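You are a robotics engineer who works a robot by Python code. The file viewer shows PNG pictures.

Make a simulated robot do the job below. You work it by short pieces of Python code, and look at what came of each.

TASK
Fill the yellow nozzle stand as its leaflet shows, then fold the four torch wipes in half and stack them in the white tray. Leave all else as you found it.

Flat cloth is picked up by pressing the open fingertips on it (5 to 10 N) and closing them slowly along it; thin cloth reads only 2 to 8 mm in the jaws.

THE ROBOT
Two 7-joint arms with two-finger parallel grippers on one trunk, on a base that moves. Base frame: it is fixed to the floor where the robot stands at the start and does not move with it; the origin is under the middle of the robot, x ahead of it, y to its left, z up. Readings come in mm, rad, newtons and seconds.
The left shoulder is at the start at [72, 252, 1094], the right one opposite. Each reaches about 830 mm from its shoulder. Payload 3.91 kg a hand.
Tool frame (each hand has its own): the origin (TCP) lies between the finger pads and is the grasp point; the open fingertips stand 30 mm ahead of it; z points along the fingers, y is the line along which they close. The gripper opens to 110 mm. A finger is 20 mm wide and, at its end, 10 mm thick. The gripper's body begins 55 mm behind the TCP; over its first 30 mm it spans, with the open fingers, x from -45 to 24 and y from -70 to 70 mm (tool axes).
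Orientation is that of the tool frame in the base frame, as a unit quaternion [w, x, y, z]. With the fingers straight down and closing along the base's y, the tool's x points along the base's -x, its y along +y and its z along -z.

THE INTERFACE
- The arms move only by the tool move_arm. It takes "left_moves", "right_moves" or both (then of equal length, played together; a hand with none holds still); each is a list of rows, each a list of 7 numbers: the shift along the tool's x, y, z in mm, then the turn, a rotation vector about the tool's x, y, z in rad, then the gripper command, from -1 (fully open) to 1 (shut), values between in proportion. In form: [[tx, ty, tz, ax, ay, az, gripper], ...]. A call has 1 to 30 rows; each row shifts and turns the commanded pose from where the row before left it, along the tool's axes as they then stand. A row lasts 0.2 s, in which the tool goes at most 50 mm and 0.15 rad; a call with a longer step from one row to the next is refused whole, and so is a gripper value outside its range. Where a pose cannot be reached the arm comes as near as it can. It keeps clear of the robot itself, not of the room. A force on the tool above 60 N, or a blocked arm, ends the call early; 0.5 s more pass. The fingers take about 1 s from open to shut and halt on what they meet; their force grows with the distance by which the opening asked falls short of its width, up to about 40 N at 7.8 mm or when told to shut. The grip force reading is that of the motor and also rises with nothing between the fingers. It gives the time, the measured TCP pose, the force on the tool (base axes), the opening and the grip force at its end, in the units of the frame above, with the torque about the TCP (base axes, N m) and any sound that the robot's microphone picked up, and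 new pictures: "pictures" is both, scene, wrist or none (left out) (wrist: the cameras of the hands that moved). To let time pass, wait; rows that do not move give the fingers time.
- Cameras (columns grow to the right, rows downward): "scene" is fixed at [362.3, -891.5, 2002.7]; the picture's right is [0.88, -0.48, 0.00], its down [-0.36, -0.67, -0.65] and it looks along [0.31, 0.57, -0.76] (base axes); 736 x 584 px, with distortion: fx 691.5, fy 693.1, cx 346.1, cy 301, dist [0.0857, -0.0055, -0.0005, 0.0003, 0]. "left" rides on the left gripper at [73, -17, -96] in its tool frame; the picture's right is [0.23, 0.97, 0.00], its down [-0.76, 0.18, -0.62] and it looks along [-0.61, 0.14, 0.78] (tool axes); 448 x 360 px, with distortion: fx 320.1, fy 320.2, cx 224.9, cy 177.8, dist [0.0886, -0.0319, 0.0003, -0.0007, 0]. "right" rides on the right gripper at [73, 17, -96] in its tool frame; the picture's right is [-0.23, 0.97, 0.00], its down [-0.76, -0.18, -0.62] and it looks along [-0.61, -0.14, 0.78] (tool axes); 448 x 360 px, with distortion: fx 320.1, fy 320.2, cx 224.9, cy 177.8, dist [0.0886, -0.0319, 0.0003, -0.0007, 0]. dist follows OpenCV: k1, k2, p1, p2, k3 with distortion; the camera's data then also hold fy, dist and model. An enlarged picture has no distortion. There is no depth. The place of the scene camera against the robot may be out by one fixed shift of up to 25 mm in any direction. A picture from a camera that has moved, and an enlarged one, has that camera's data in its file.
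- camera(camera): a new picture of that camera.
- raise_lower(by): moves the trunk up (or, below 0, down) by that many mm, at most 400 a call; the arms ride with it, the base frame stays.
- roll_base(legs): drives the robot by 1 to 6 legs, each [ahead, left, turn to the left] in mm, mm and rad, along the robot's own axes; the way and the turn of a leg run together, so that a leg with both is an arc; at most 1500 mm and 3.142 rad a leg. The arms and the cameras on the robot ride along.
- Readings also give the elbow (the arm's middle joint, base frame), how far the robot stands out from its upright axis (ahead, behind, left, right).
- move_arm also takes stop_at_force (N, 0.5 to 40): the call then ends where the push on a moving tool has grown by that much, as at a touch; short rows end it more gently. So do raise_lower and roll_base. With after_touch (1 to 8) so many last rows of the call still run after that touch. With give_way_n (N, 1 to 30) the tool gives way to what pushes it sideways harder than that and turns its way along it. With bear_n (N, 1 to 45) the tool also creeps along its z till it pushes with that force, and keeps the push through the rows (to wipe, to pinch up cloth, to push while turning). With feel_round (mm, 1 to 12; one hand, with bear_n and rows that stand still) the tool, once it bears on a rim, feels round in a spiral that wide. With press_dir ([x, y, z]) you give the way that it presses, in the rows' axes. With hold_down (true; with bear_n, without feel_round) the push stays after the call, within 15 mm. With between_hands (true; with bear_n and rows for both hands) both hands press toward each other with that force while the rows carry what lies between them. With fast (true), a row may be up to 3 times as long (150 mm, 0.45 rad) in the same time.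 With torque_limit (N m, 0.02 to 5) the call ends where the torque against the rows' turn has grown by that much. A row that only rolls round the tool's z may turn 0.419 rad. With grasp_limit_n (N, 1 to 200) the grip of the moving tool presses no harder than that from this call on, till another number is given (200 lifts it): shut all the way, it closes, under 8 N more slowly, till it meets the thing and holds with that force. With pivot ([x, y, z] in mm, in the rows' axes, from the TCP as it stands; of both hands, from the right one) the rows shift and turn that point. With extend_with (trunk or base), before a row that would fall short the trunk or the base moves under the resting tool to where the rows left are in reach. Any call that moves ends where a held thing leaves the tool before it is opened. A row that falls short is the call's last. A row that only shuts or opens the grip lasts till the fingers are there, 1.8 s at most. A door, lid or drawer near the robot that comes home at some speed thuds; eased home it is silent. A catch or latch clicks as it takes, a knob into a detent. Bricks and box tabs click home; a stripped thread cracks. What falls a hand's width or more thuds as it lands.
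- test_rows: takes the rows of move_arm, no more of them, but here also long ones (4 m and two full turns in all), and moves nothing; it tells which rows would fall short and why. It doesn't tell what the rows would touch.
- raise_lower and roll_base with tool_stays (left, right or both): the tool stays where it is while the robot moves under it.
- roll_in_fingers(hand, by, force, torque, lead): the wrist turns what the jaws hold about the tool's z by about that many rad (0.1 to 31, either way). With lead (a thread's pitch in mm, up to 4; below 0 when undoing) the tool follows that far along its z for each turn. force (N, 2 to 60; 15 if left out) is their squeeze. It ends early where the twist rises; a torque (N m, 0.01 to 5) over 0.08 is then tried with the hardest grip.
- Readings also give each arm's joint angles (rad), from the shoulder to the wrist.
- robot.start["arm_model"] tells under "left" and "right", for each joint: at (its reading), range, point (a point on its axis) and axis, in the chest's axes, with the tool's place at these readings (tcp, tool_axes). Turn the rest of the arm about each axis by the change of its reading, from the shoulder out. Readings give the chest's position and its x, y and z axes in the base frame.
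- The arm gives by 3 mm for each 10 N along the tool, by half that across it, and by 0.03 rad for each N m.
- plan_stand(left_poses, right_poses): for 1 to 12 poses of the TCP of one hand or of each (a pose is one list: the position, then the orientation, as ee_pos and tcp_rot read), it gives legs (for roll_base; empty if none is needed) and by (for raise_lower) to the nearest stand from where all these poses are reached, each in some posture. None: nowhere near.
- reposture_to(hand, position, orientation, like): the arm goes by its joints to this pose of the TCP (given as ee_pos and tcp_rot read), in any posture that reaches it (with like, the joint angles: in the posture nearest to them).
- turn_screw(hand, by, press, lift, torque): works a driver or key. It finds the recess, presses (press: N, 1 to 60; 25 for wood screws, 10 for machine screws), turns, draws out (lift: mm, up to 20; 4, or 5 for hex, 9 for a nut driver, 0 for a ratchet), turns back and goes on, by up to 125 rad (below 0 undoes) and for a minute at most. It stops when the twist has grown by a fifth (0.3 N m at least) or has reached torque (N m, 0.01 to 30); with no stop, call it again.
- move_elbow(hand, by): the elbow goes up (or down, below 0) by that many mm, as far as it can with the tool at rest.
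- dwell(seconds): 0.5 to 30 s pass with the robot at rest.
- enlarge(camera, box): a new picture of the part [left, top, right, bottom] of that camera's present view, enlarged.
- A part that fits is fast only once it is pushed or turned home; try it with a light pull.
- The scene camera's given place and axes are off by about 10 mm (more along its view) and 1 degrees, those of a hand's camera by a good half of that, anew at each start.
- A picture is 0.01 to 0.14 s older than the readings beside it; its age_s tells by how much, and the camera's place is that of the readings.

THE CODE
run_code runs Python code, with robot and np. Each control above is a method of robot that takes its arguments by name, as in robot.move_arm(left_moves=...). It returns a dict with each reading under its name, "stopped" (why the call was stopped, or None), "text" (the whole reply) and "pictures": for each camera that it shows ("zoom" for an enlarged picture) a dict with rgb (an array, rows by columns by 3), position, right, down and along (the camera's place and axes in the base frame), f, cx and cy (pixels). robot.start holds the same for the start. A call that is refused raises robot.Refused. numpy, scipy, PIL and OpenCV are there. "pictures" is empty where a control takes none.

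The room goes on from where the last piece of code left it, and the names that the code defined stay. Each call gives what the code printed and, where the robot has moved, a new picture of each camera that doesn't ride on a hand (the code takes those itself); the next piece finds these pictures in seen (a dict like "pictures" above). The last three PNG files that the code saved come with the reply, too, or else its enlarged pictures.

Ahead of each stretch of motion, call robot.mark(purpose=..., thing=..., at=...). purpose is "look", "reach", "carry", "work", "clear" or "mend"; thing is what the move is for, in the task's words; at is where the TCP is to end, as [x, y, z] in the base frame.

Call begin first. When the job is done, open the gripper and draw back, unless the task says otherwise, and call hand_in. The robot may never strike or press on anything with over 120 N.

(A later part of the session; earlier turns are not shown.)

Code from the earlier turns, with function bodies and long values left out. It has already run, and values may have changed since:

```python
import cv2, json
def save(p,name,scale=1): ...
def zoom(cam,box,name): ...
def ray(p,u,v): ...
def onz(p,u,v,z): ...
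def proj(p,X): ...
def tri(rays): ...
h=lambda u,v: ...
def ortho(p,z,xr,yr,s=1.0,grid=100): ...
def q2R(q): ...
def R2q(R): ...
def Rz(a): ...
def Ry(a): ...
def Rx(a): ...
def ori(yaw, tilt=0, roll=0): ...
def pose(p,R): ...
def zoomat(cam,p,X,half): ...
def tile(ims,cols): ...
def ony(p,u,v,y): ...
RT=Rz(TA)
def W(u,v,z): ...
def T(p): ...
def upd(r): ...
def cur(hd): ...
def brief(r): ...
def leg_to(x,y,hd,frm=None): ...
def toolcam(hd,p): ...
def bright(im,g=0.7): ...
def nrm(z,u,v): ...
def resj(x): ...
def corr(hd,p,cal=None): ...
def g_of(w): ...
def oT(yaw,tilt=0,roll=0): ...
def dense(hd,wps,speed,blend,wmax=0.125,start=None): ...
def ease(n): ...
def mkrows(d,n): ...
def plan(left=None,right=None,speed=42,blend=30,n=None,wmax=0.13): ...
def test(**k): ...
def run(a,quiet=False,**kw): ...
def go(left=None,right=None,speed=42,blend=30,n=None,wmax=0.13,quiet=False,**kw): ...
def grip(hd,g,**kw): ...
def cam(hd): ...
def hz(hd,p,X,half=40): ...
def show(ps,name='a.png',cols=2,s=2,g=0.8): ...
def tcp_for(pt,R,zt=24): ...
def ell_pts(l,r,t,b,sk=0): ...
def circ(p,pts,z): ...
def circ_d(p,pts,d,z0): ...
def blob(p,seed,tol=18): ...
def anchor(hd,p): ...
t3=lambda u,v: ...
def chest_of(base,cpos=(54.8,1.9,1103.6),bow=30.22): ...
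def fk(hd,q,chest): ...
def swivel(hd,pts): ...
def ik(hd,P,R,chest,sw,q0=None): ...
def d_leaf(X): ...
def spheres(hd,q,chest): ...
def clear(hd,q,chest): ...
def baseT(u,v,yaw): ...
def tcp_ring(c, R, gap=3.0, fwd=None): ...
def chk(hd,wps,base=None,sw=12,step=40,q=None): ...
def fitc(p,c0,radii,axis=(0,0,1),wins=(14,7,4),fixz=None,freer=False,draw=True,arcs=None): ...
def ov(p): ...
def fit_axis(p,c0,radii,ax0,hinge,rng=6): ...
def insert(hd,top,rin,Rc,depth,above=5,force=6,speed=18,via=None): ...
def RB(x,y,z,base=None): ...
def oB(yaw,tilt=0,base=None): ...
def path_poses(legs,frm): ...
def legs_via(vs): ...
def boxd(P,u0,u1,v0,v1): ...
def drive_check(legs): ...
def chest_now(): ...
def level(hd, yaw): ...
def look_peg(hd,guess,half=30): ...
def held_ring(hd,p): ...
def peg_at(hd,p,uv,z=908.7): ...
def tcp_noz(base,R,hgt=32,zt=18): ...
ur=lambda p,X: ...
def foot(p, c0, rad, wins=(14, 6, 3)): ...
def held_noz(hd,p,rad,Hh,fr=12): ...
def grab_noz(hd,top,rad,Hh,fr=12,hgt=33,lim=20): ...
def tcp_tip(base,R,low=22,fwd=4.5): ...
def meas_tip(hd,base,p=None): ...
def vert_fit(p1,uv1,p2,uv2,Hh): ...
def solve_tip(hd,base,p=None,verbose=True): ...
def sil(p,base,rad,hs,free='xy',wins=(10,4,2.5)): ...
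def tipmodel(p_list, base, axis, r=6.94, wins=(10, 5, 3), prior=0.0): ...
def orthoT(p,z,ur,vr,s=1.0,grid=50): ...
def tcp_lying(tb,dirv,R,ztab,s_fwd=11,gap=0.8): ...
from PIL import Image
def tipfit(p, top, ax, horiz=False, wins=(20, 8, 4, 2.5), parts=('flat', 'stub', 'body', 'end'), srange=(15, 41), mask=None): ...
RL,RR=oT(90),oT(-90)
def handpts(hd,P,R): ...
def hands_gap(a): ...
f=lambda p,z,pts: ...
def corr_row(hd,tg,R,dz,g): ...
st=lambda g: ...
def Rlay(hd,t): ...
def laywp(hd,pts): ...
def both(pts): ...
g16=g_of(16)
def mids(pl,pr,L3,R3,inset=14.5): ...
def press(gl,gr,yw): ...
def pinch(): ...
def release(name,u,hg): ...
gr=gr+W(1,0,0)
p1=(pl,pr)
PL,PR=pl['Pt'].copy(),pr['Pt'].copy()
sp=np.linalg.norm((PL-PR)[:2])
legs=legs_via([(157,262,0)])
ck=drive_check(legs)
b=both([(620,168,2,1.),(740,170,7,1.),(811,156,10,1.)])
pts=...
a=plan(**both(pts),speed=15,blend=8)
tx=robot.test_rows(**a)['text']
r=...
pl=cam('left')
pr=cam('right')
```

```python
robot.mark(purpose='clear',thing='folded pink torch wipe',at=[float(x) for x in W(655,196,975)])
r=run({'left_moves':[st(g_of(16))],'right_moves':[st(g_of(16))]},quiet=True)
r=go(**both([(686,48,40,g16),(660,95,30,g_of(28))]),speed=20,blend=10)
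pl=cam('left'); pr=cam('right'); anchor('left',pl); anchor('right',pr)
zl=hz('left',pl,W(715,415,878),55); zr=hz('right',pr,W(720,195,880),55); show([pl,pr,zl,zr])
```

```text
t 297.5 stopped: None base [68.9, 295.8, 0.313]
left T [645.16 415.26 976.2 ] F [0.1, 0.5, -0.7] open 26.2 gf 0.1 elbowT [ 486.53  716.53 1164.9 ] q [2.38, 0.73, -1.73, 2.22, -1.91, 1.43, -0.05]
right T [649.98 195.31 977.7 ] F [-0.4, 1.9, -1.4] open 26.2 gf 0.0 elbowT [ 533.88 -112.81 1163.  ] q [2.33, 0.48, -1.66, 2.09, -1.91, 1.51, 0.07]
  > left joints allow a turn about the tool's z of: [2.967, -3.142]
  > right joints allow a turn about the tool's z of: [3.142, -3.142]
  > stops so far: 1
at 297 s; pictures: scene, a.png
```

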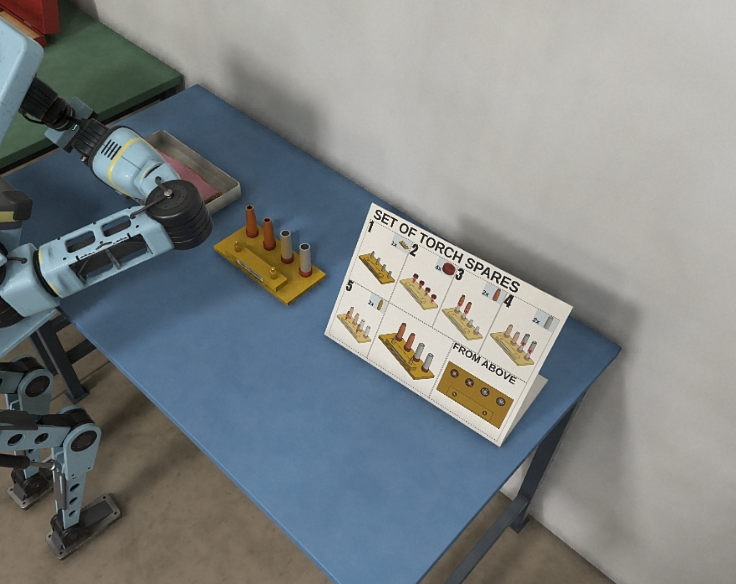

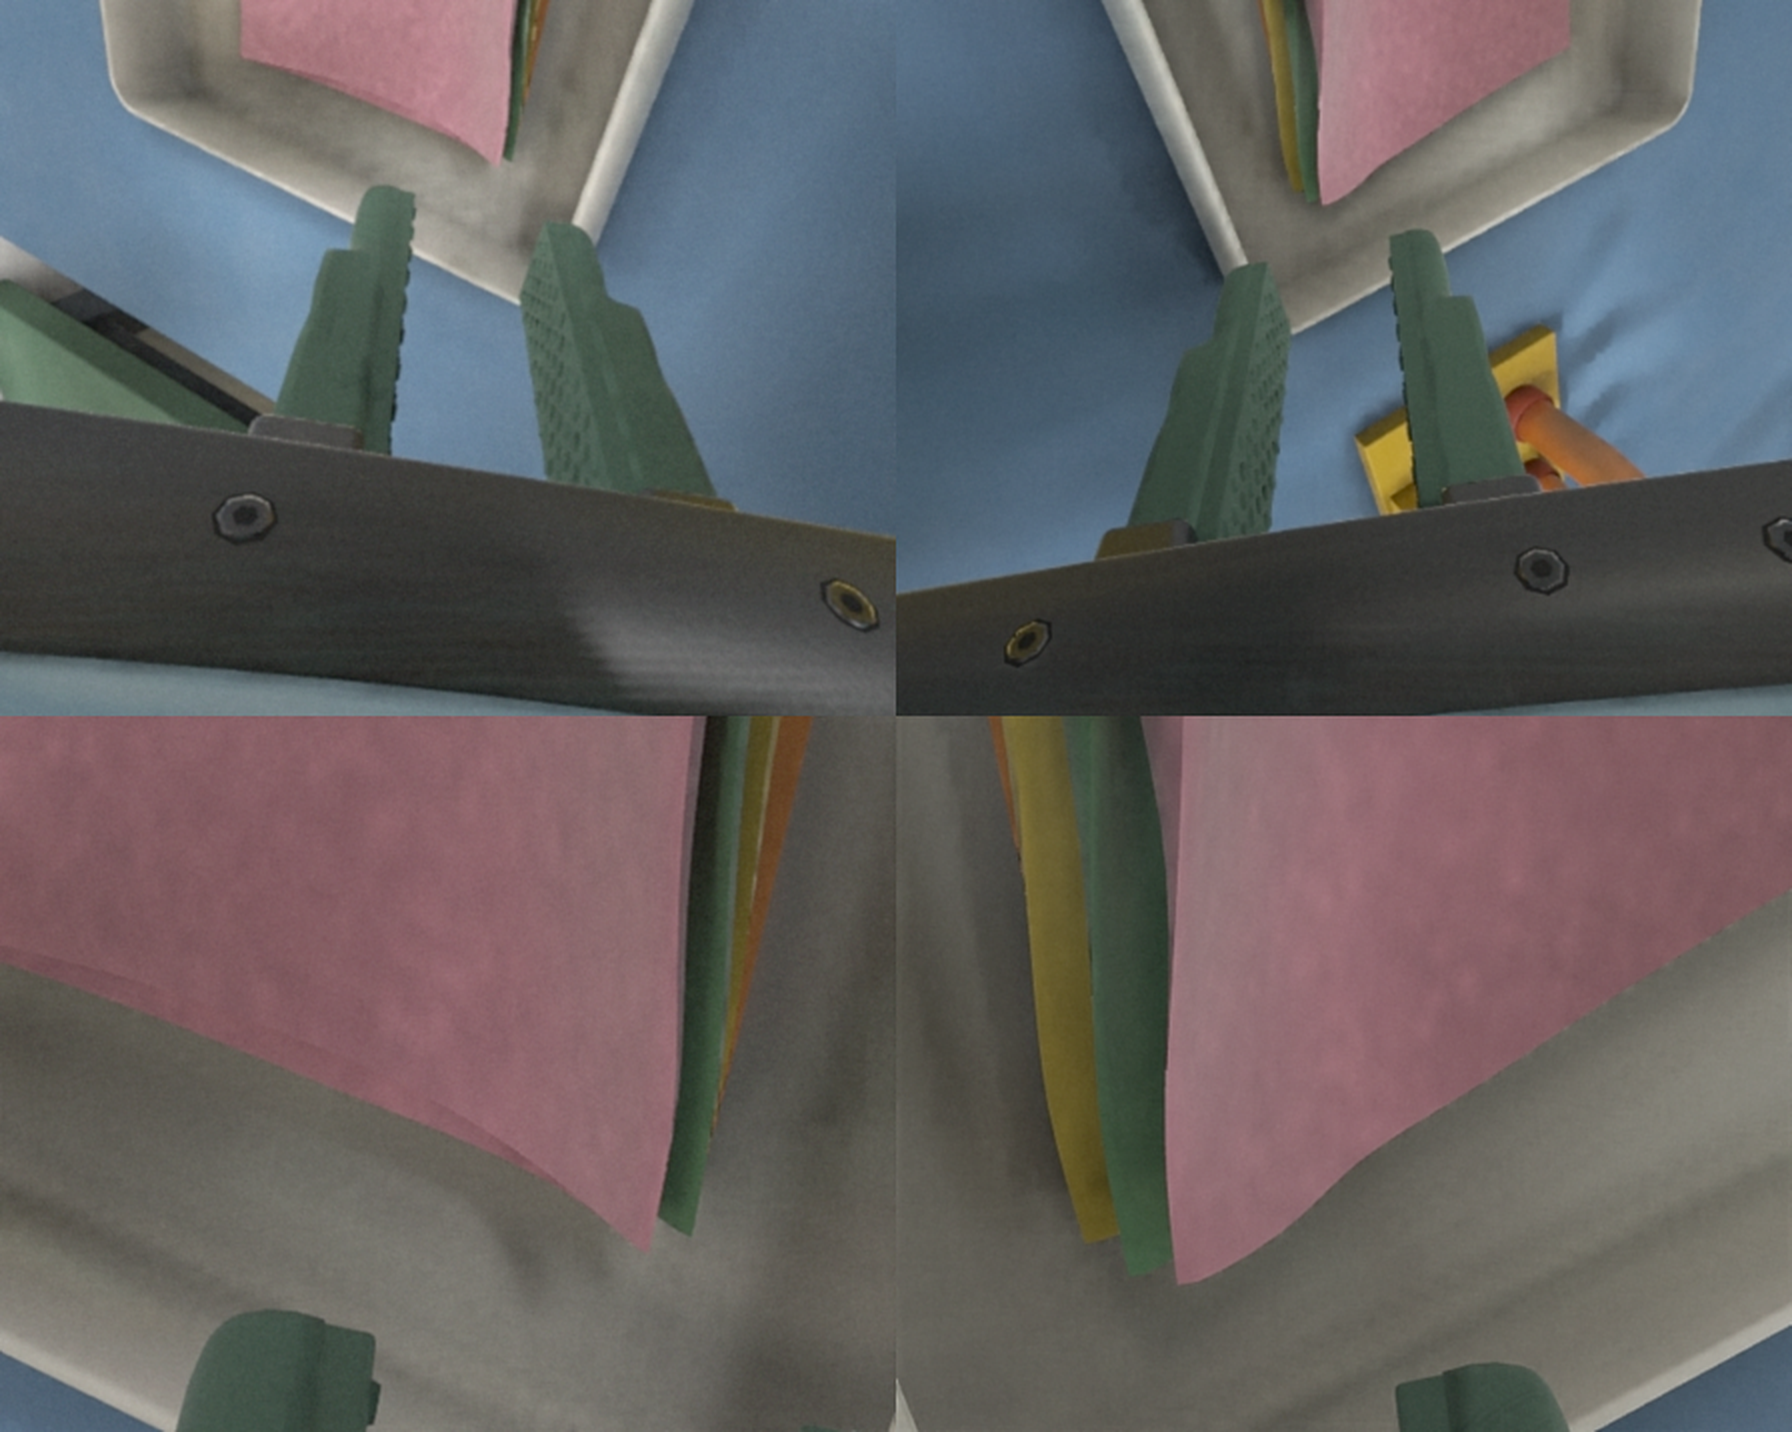

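```python
def onv(p,uv,v):
    o,d=ray(p,*uv); o=o@RT; d=d@RT; return o+d*(v-o[1])/d[1]
for nm,q in(('pink',(650,1252-716)),('green',(692,1235-716))): print(nm,'left fold corner',[np.round(onv(zl,h(*q),v)) for v in(426,428,430)])
for nm,q in(('pink',(1180-896,1284-716)),('green',(1132-896,1275-716)),('yellow',(1088-896,1243-716))): print(nm,'right fold corner',[np.round(onv(zr,h(*q),v)) for v in(178,180,182)])
print('pink free corners',f(pl,871,[(243,57)]),f(pr,873,[(1568-896,48)]))
z1=hz('right',pr,W(715,250,885),50); z2=hz('left',pl,W(712,365,885),50); show([z2,z1]); z=zoom('scene',[130,120,260,223],'b.png')
```

```text
pink left fold corner [array([689., 426., 879.]), array([690., 428., 874.]), array([692., 430., 869.])]
green left fold corner [array([688., 426., 870.]), array([690., 428., 865.]), array([692., 430., 860.])]
pink right fold corner [array([699., 178., 873.]), array([697., 180., 877.]), array([695., 182., 882.])]
green right fold corner [array([696., 178., 866.]), array([695., 180., 870.]), array([693., 182., 875.])]
yellow right fold corner [array([697., 178., 853.]), array([695., 180., 858.]), array([694., 182., 863.])]
pink free corners [array([802.36, 431.06, 871.  ])] [array([812.66, 191.94, 873.  ])]
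at 297 s; pictures: a.png, b.png
```

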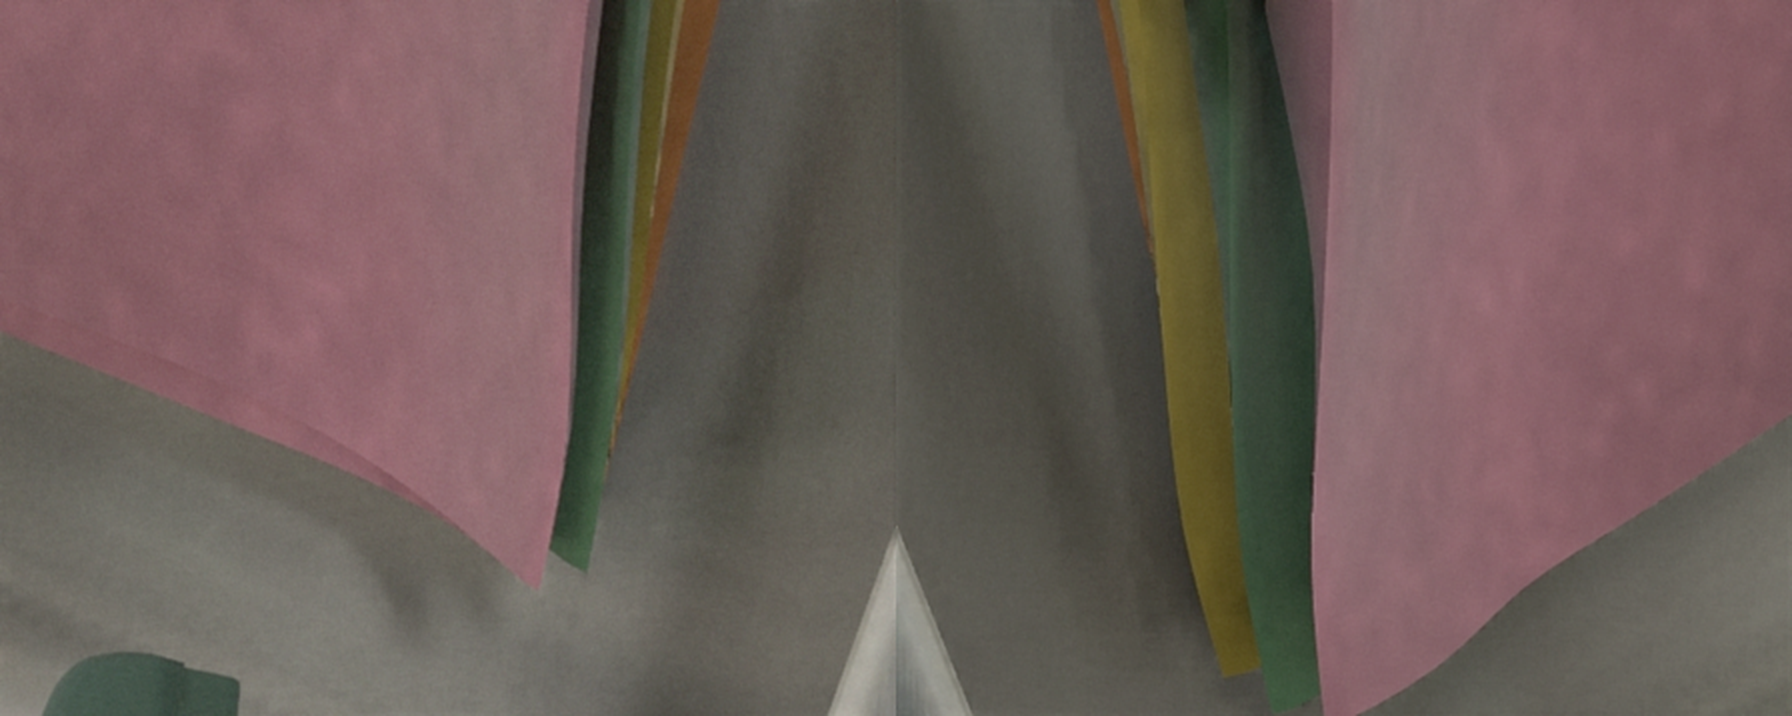

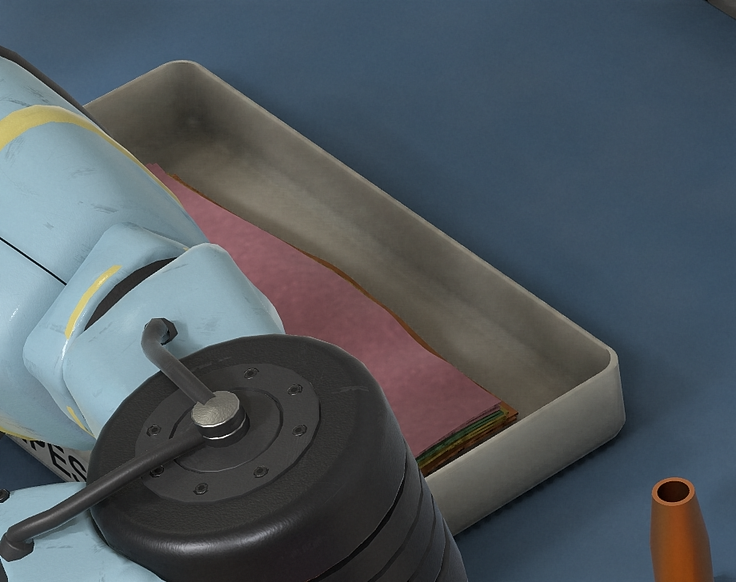

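```python
wl=[(W(570,430,1000),Rlay('left',14),g_of(70)),(W(510,440,1000),oT(70),-1.0)]; wr=[(W(575,130,1000),Rlay('right',14),g_of(70)),(W(490,-30,985),oT(-70),-1.0)]
a=plan(left=wl,right=wr,speed=40); tx=robot.test_rows(**a)['text']; print(tx,hands_gap(a))
robot.mark(purpose='clear',thing='stack of folded torch wipes',at=[float(x) for x in W(490,-30,985)])
if 'every row' in tx: r=run(a)
zA=zoom('scene',[100,125,245,240],'b.png'); zB=zoom('scene',[205,195,345,306],'c.png')
```

```text
every row is in reach [30, 53, 83, 116, 152, 187, 223, 252, 266]
t 299.8 stopped: None base [68.9, 295.8, 0.313]
left T [507.13 440.48 999.5 ] F [0.1, 0.6, 0.0] open 109.8 gf 0.1 elbowT [ 455.93  746.06 1177.2 ] q [2.44, 0.84, -1.59, 2.35, -1.24, 1.57, -0.42]
right T [489.29 -30.79 986.3 ] F [-0.4, 0.3, -0.6] open 109.8 gf 0.1 elbowT [ 347.39 -300.19 1127.  ] q [2.36, 1.3, -1.52, 2.45, -1.29, 1.71, -0.74]
  > left joints allow a turn about the tool's z of: [2.618, -3.491]
  > right joints allow a turn about the tool's z of: [3.665, -2.269]
  > stops so far: 1
at 300 s; pictures: scene, b.png, c.png
```

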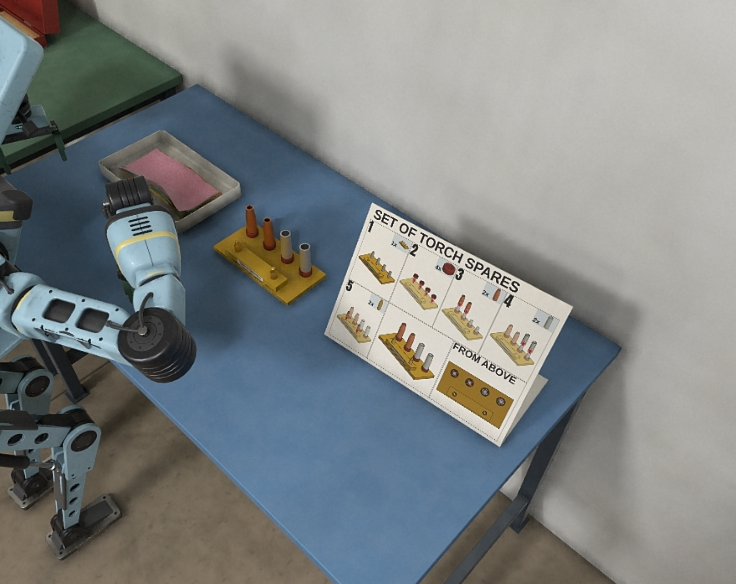

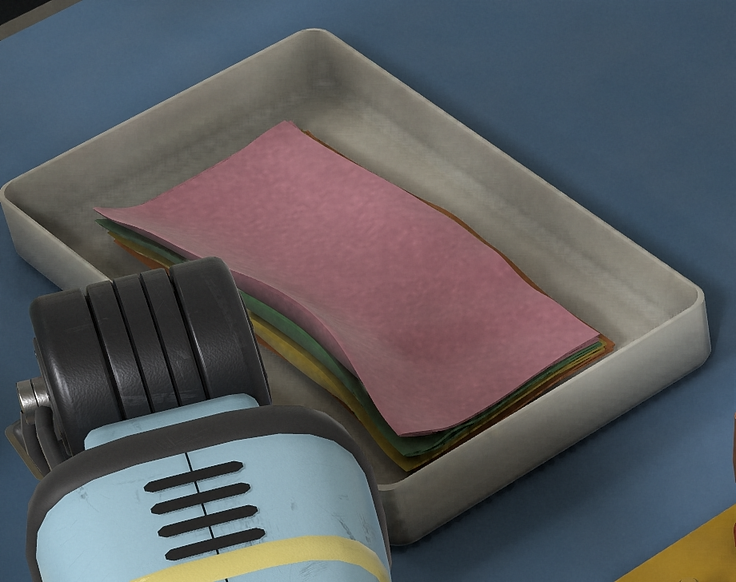

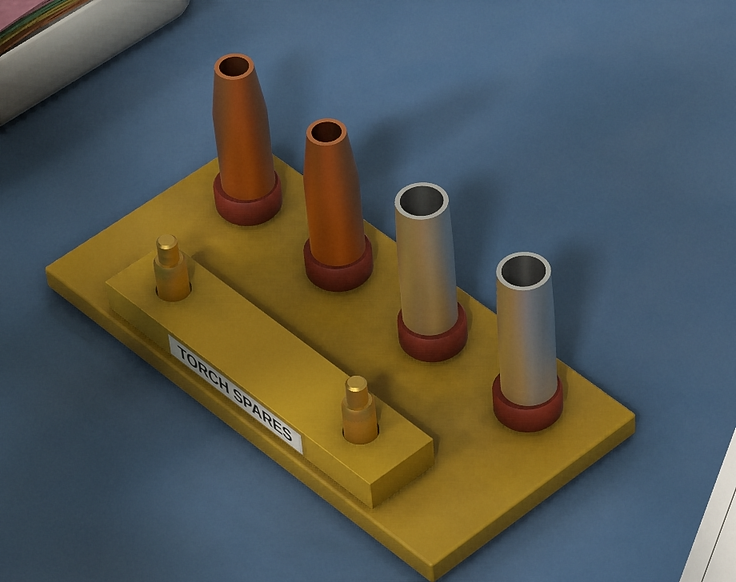

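```python
im=np.ascontiguousarray(zA['rgb']).copy()
# tray rim corners as the hand cameras measured them
for X in(W(854,151,892),W(851,459,890),W(656,459,890),W(661,151,892)):
    u,v=proj(zA,X)[0]; cv2.drawMarker(im,(int(u),int(v)),(0,255,255),cv2.MARKER_CROSS,9,1)
for p,q in((z1,(1331-896,2)),(z1,(1325-896,250)),(z2,(590,2)),(zr,(1180-896,1284-716)),(zl,(650,1252-716))):
    for zz in(870,880,890,900,910):
        X=onz(p,*h(*q),zz); u,v=proj(zA,X)[0]; cv2.circle(im,(int(round(u)),int(round(v))),2,(255,255,255) if zz!=890 else (255,0,0),-1)
    print(T(onz(p,*h(*q),890)))
Image.fromarray(im).resize((1472,1168),Image.LANCZOS).save('a.png')
zL=zoom('scene',[320,195,590,455],'c.png')
```

```text
[708.3  240.51 890.  ]
[702.79 223.67 890.  ]
[693.05 379.07 890.  ]
[691.97 186.06 890.  ]
[684.3  421.42 890.  ]
at 300 s; pictures: a.png, c.png
```

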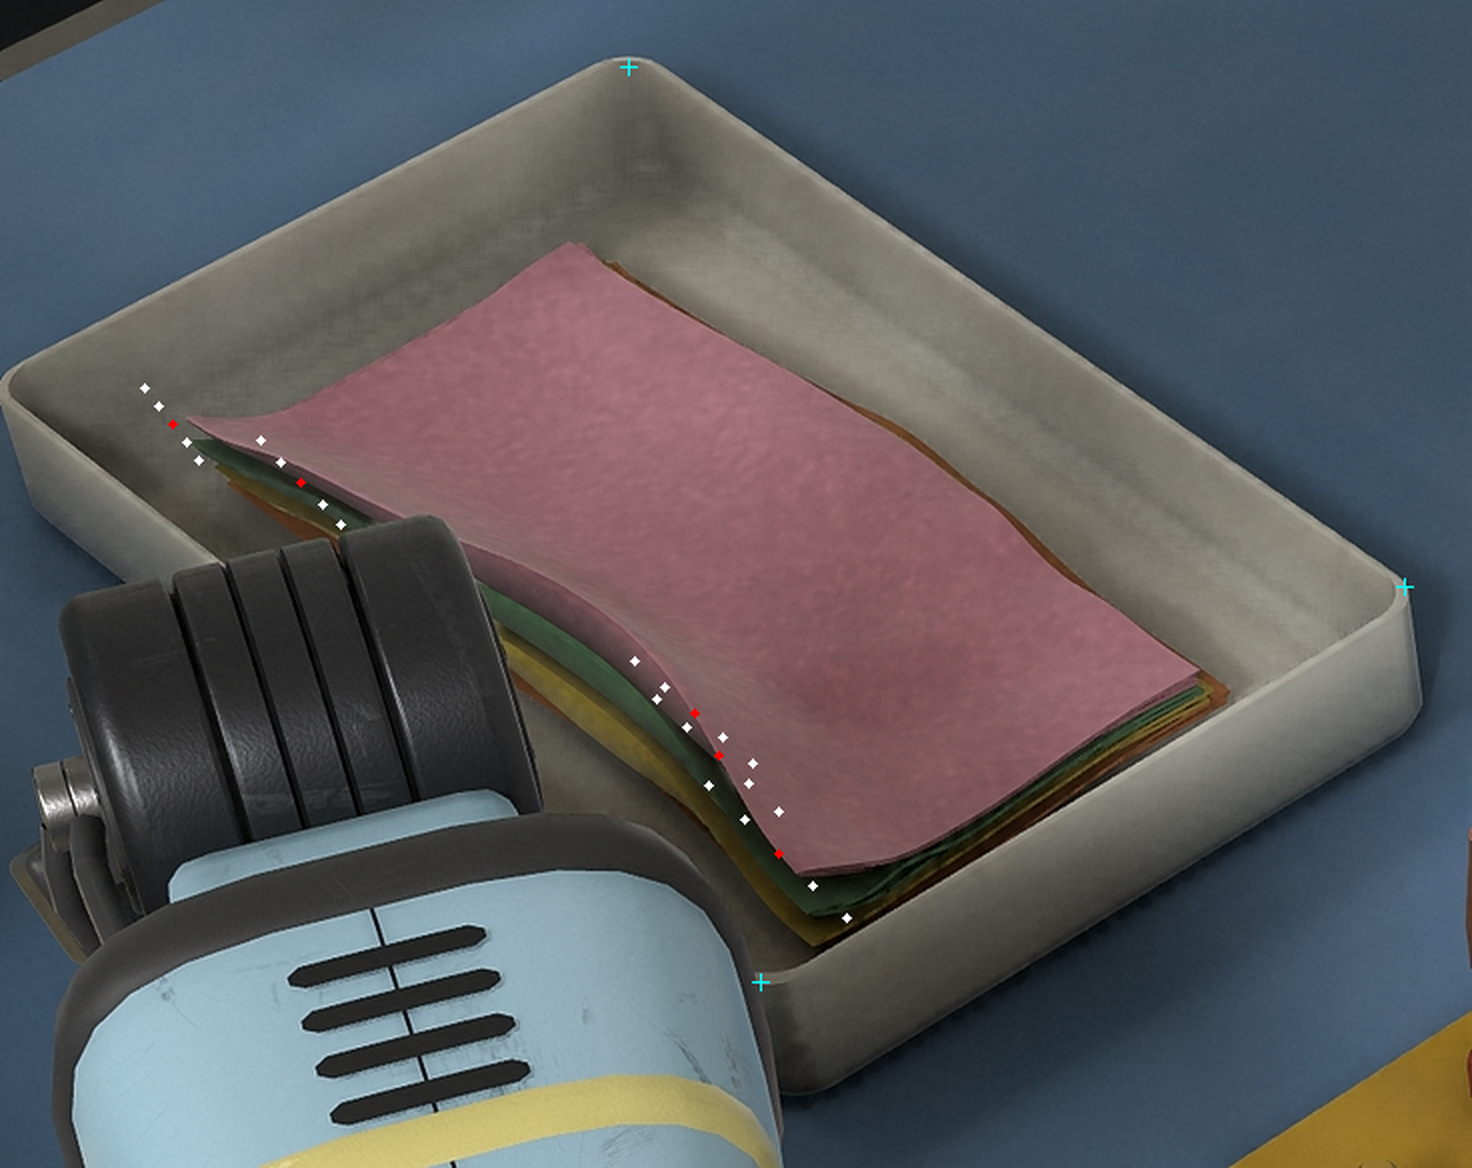

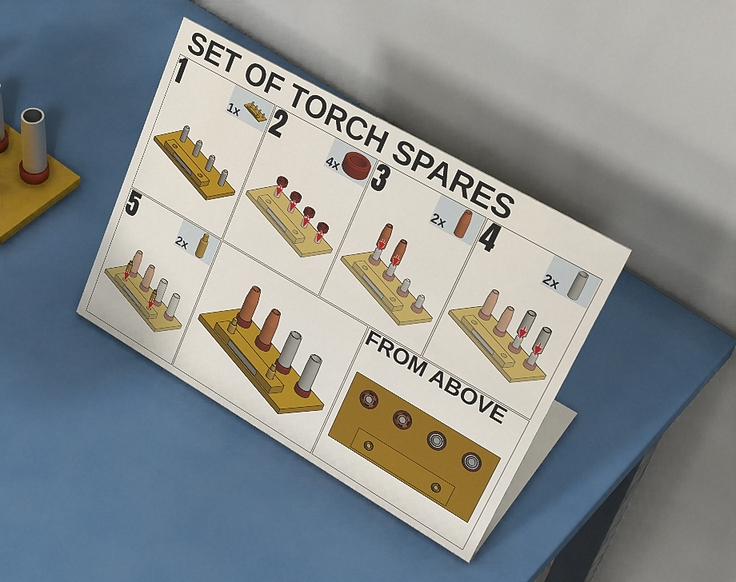

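```python
ps=robot.camera(camera='scene')['pictures']['scene']; s0=robot.start['pictures']['scene']
A=np.asarray(s0['rgb']); B=np.asarray(ps['rgb'])
Image.fromarray(np.hstack([A,B])).save('a.png'); Image.fromarray(((A.astype(int)+B)//2).astype('uint8')).resize((1472,1168),Image.LANCZOS).save('b.png')
```

```text
at 300 s; pictures: a.png, b.png
```

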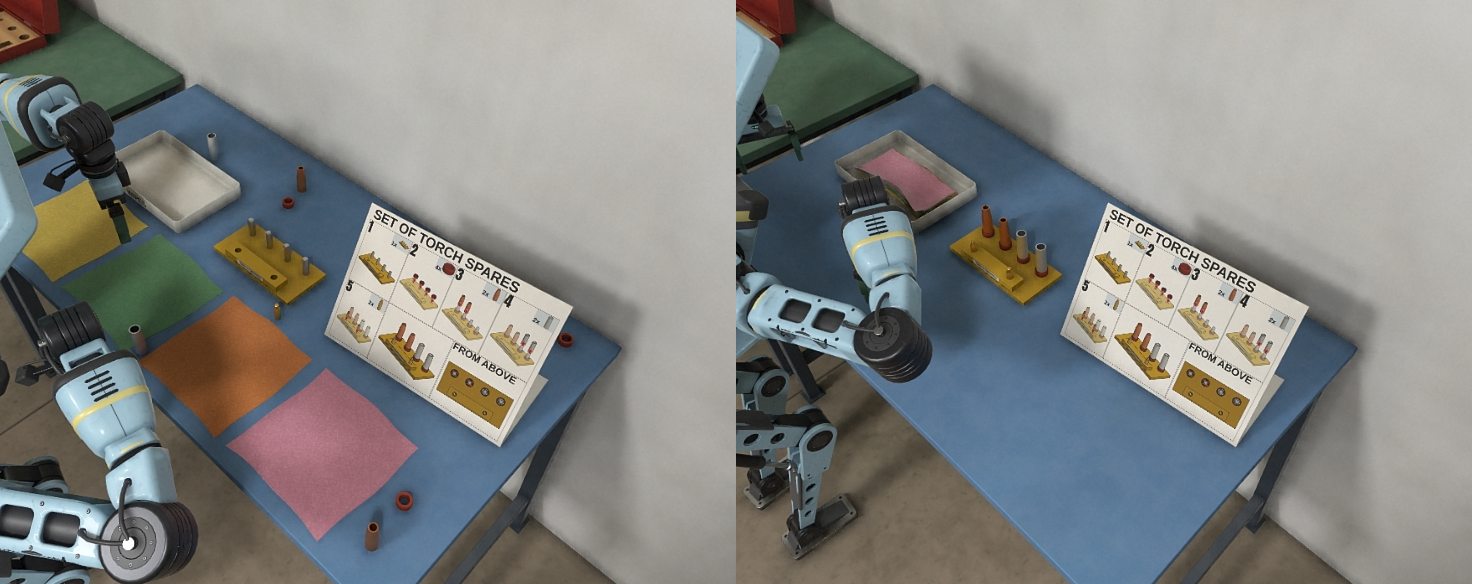

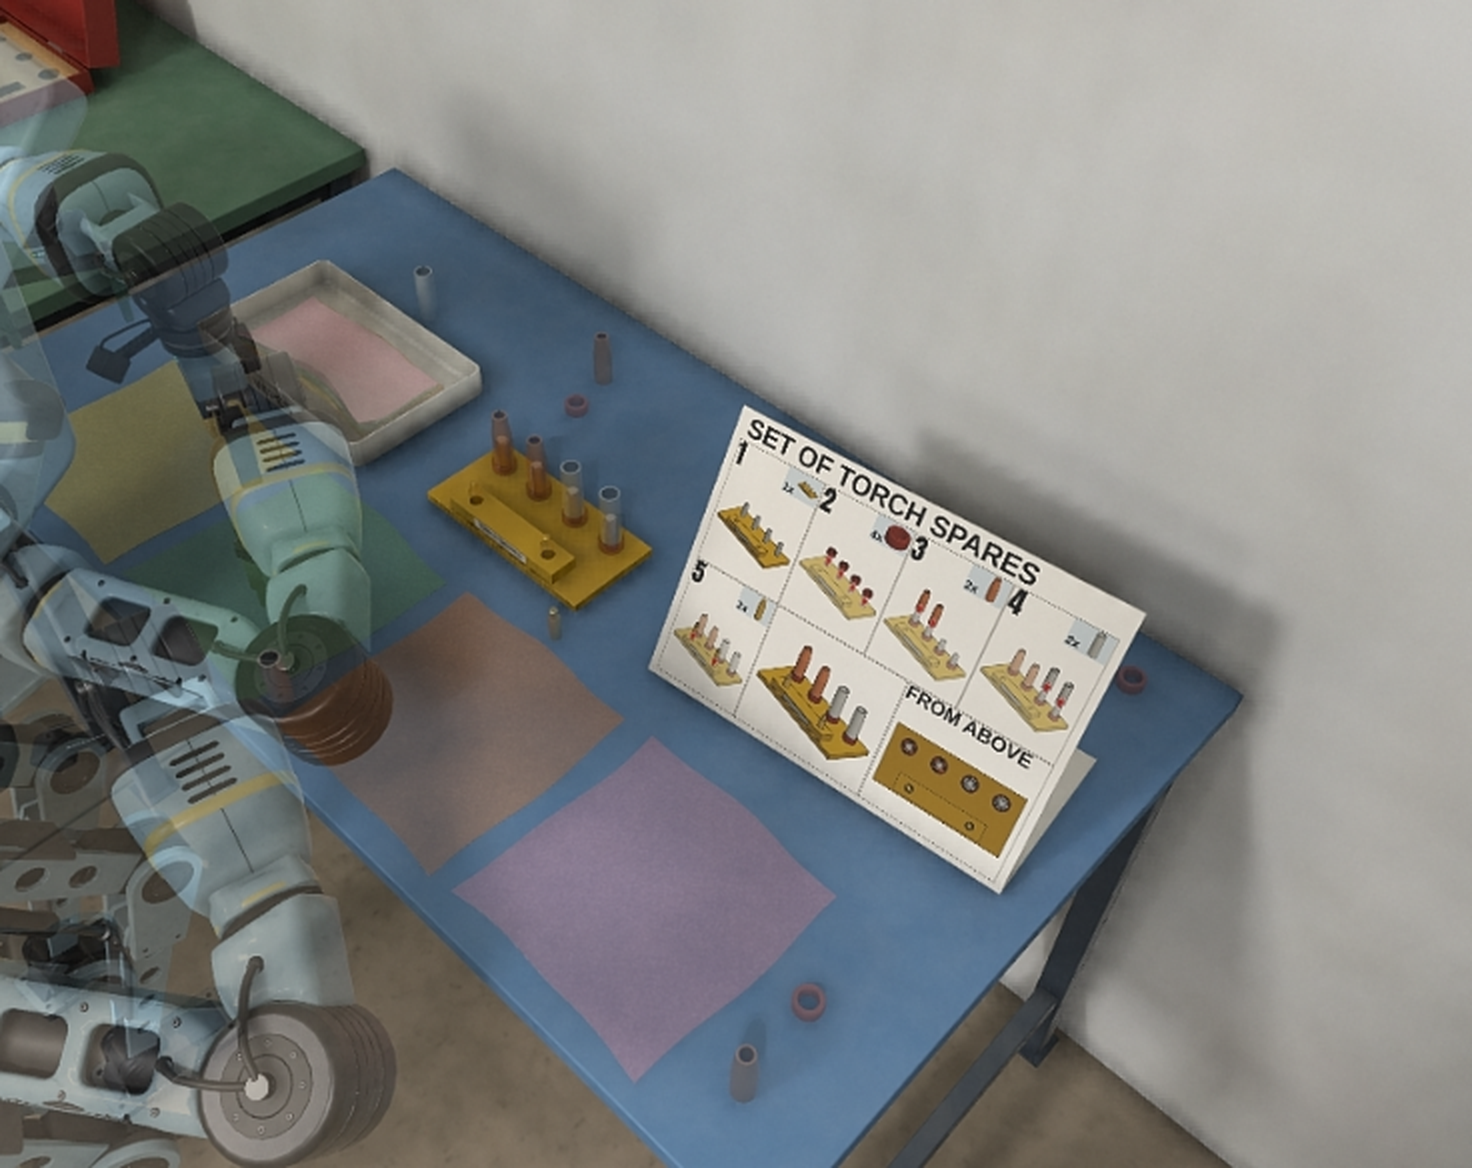

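Request:
hand_in()

```text
Handed in.
```

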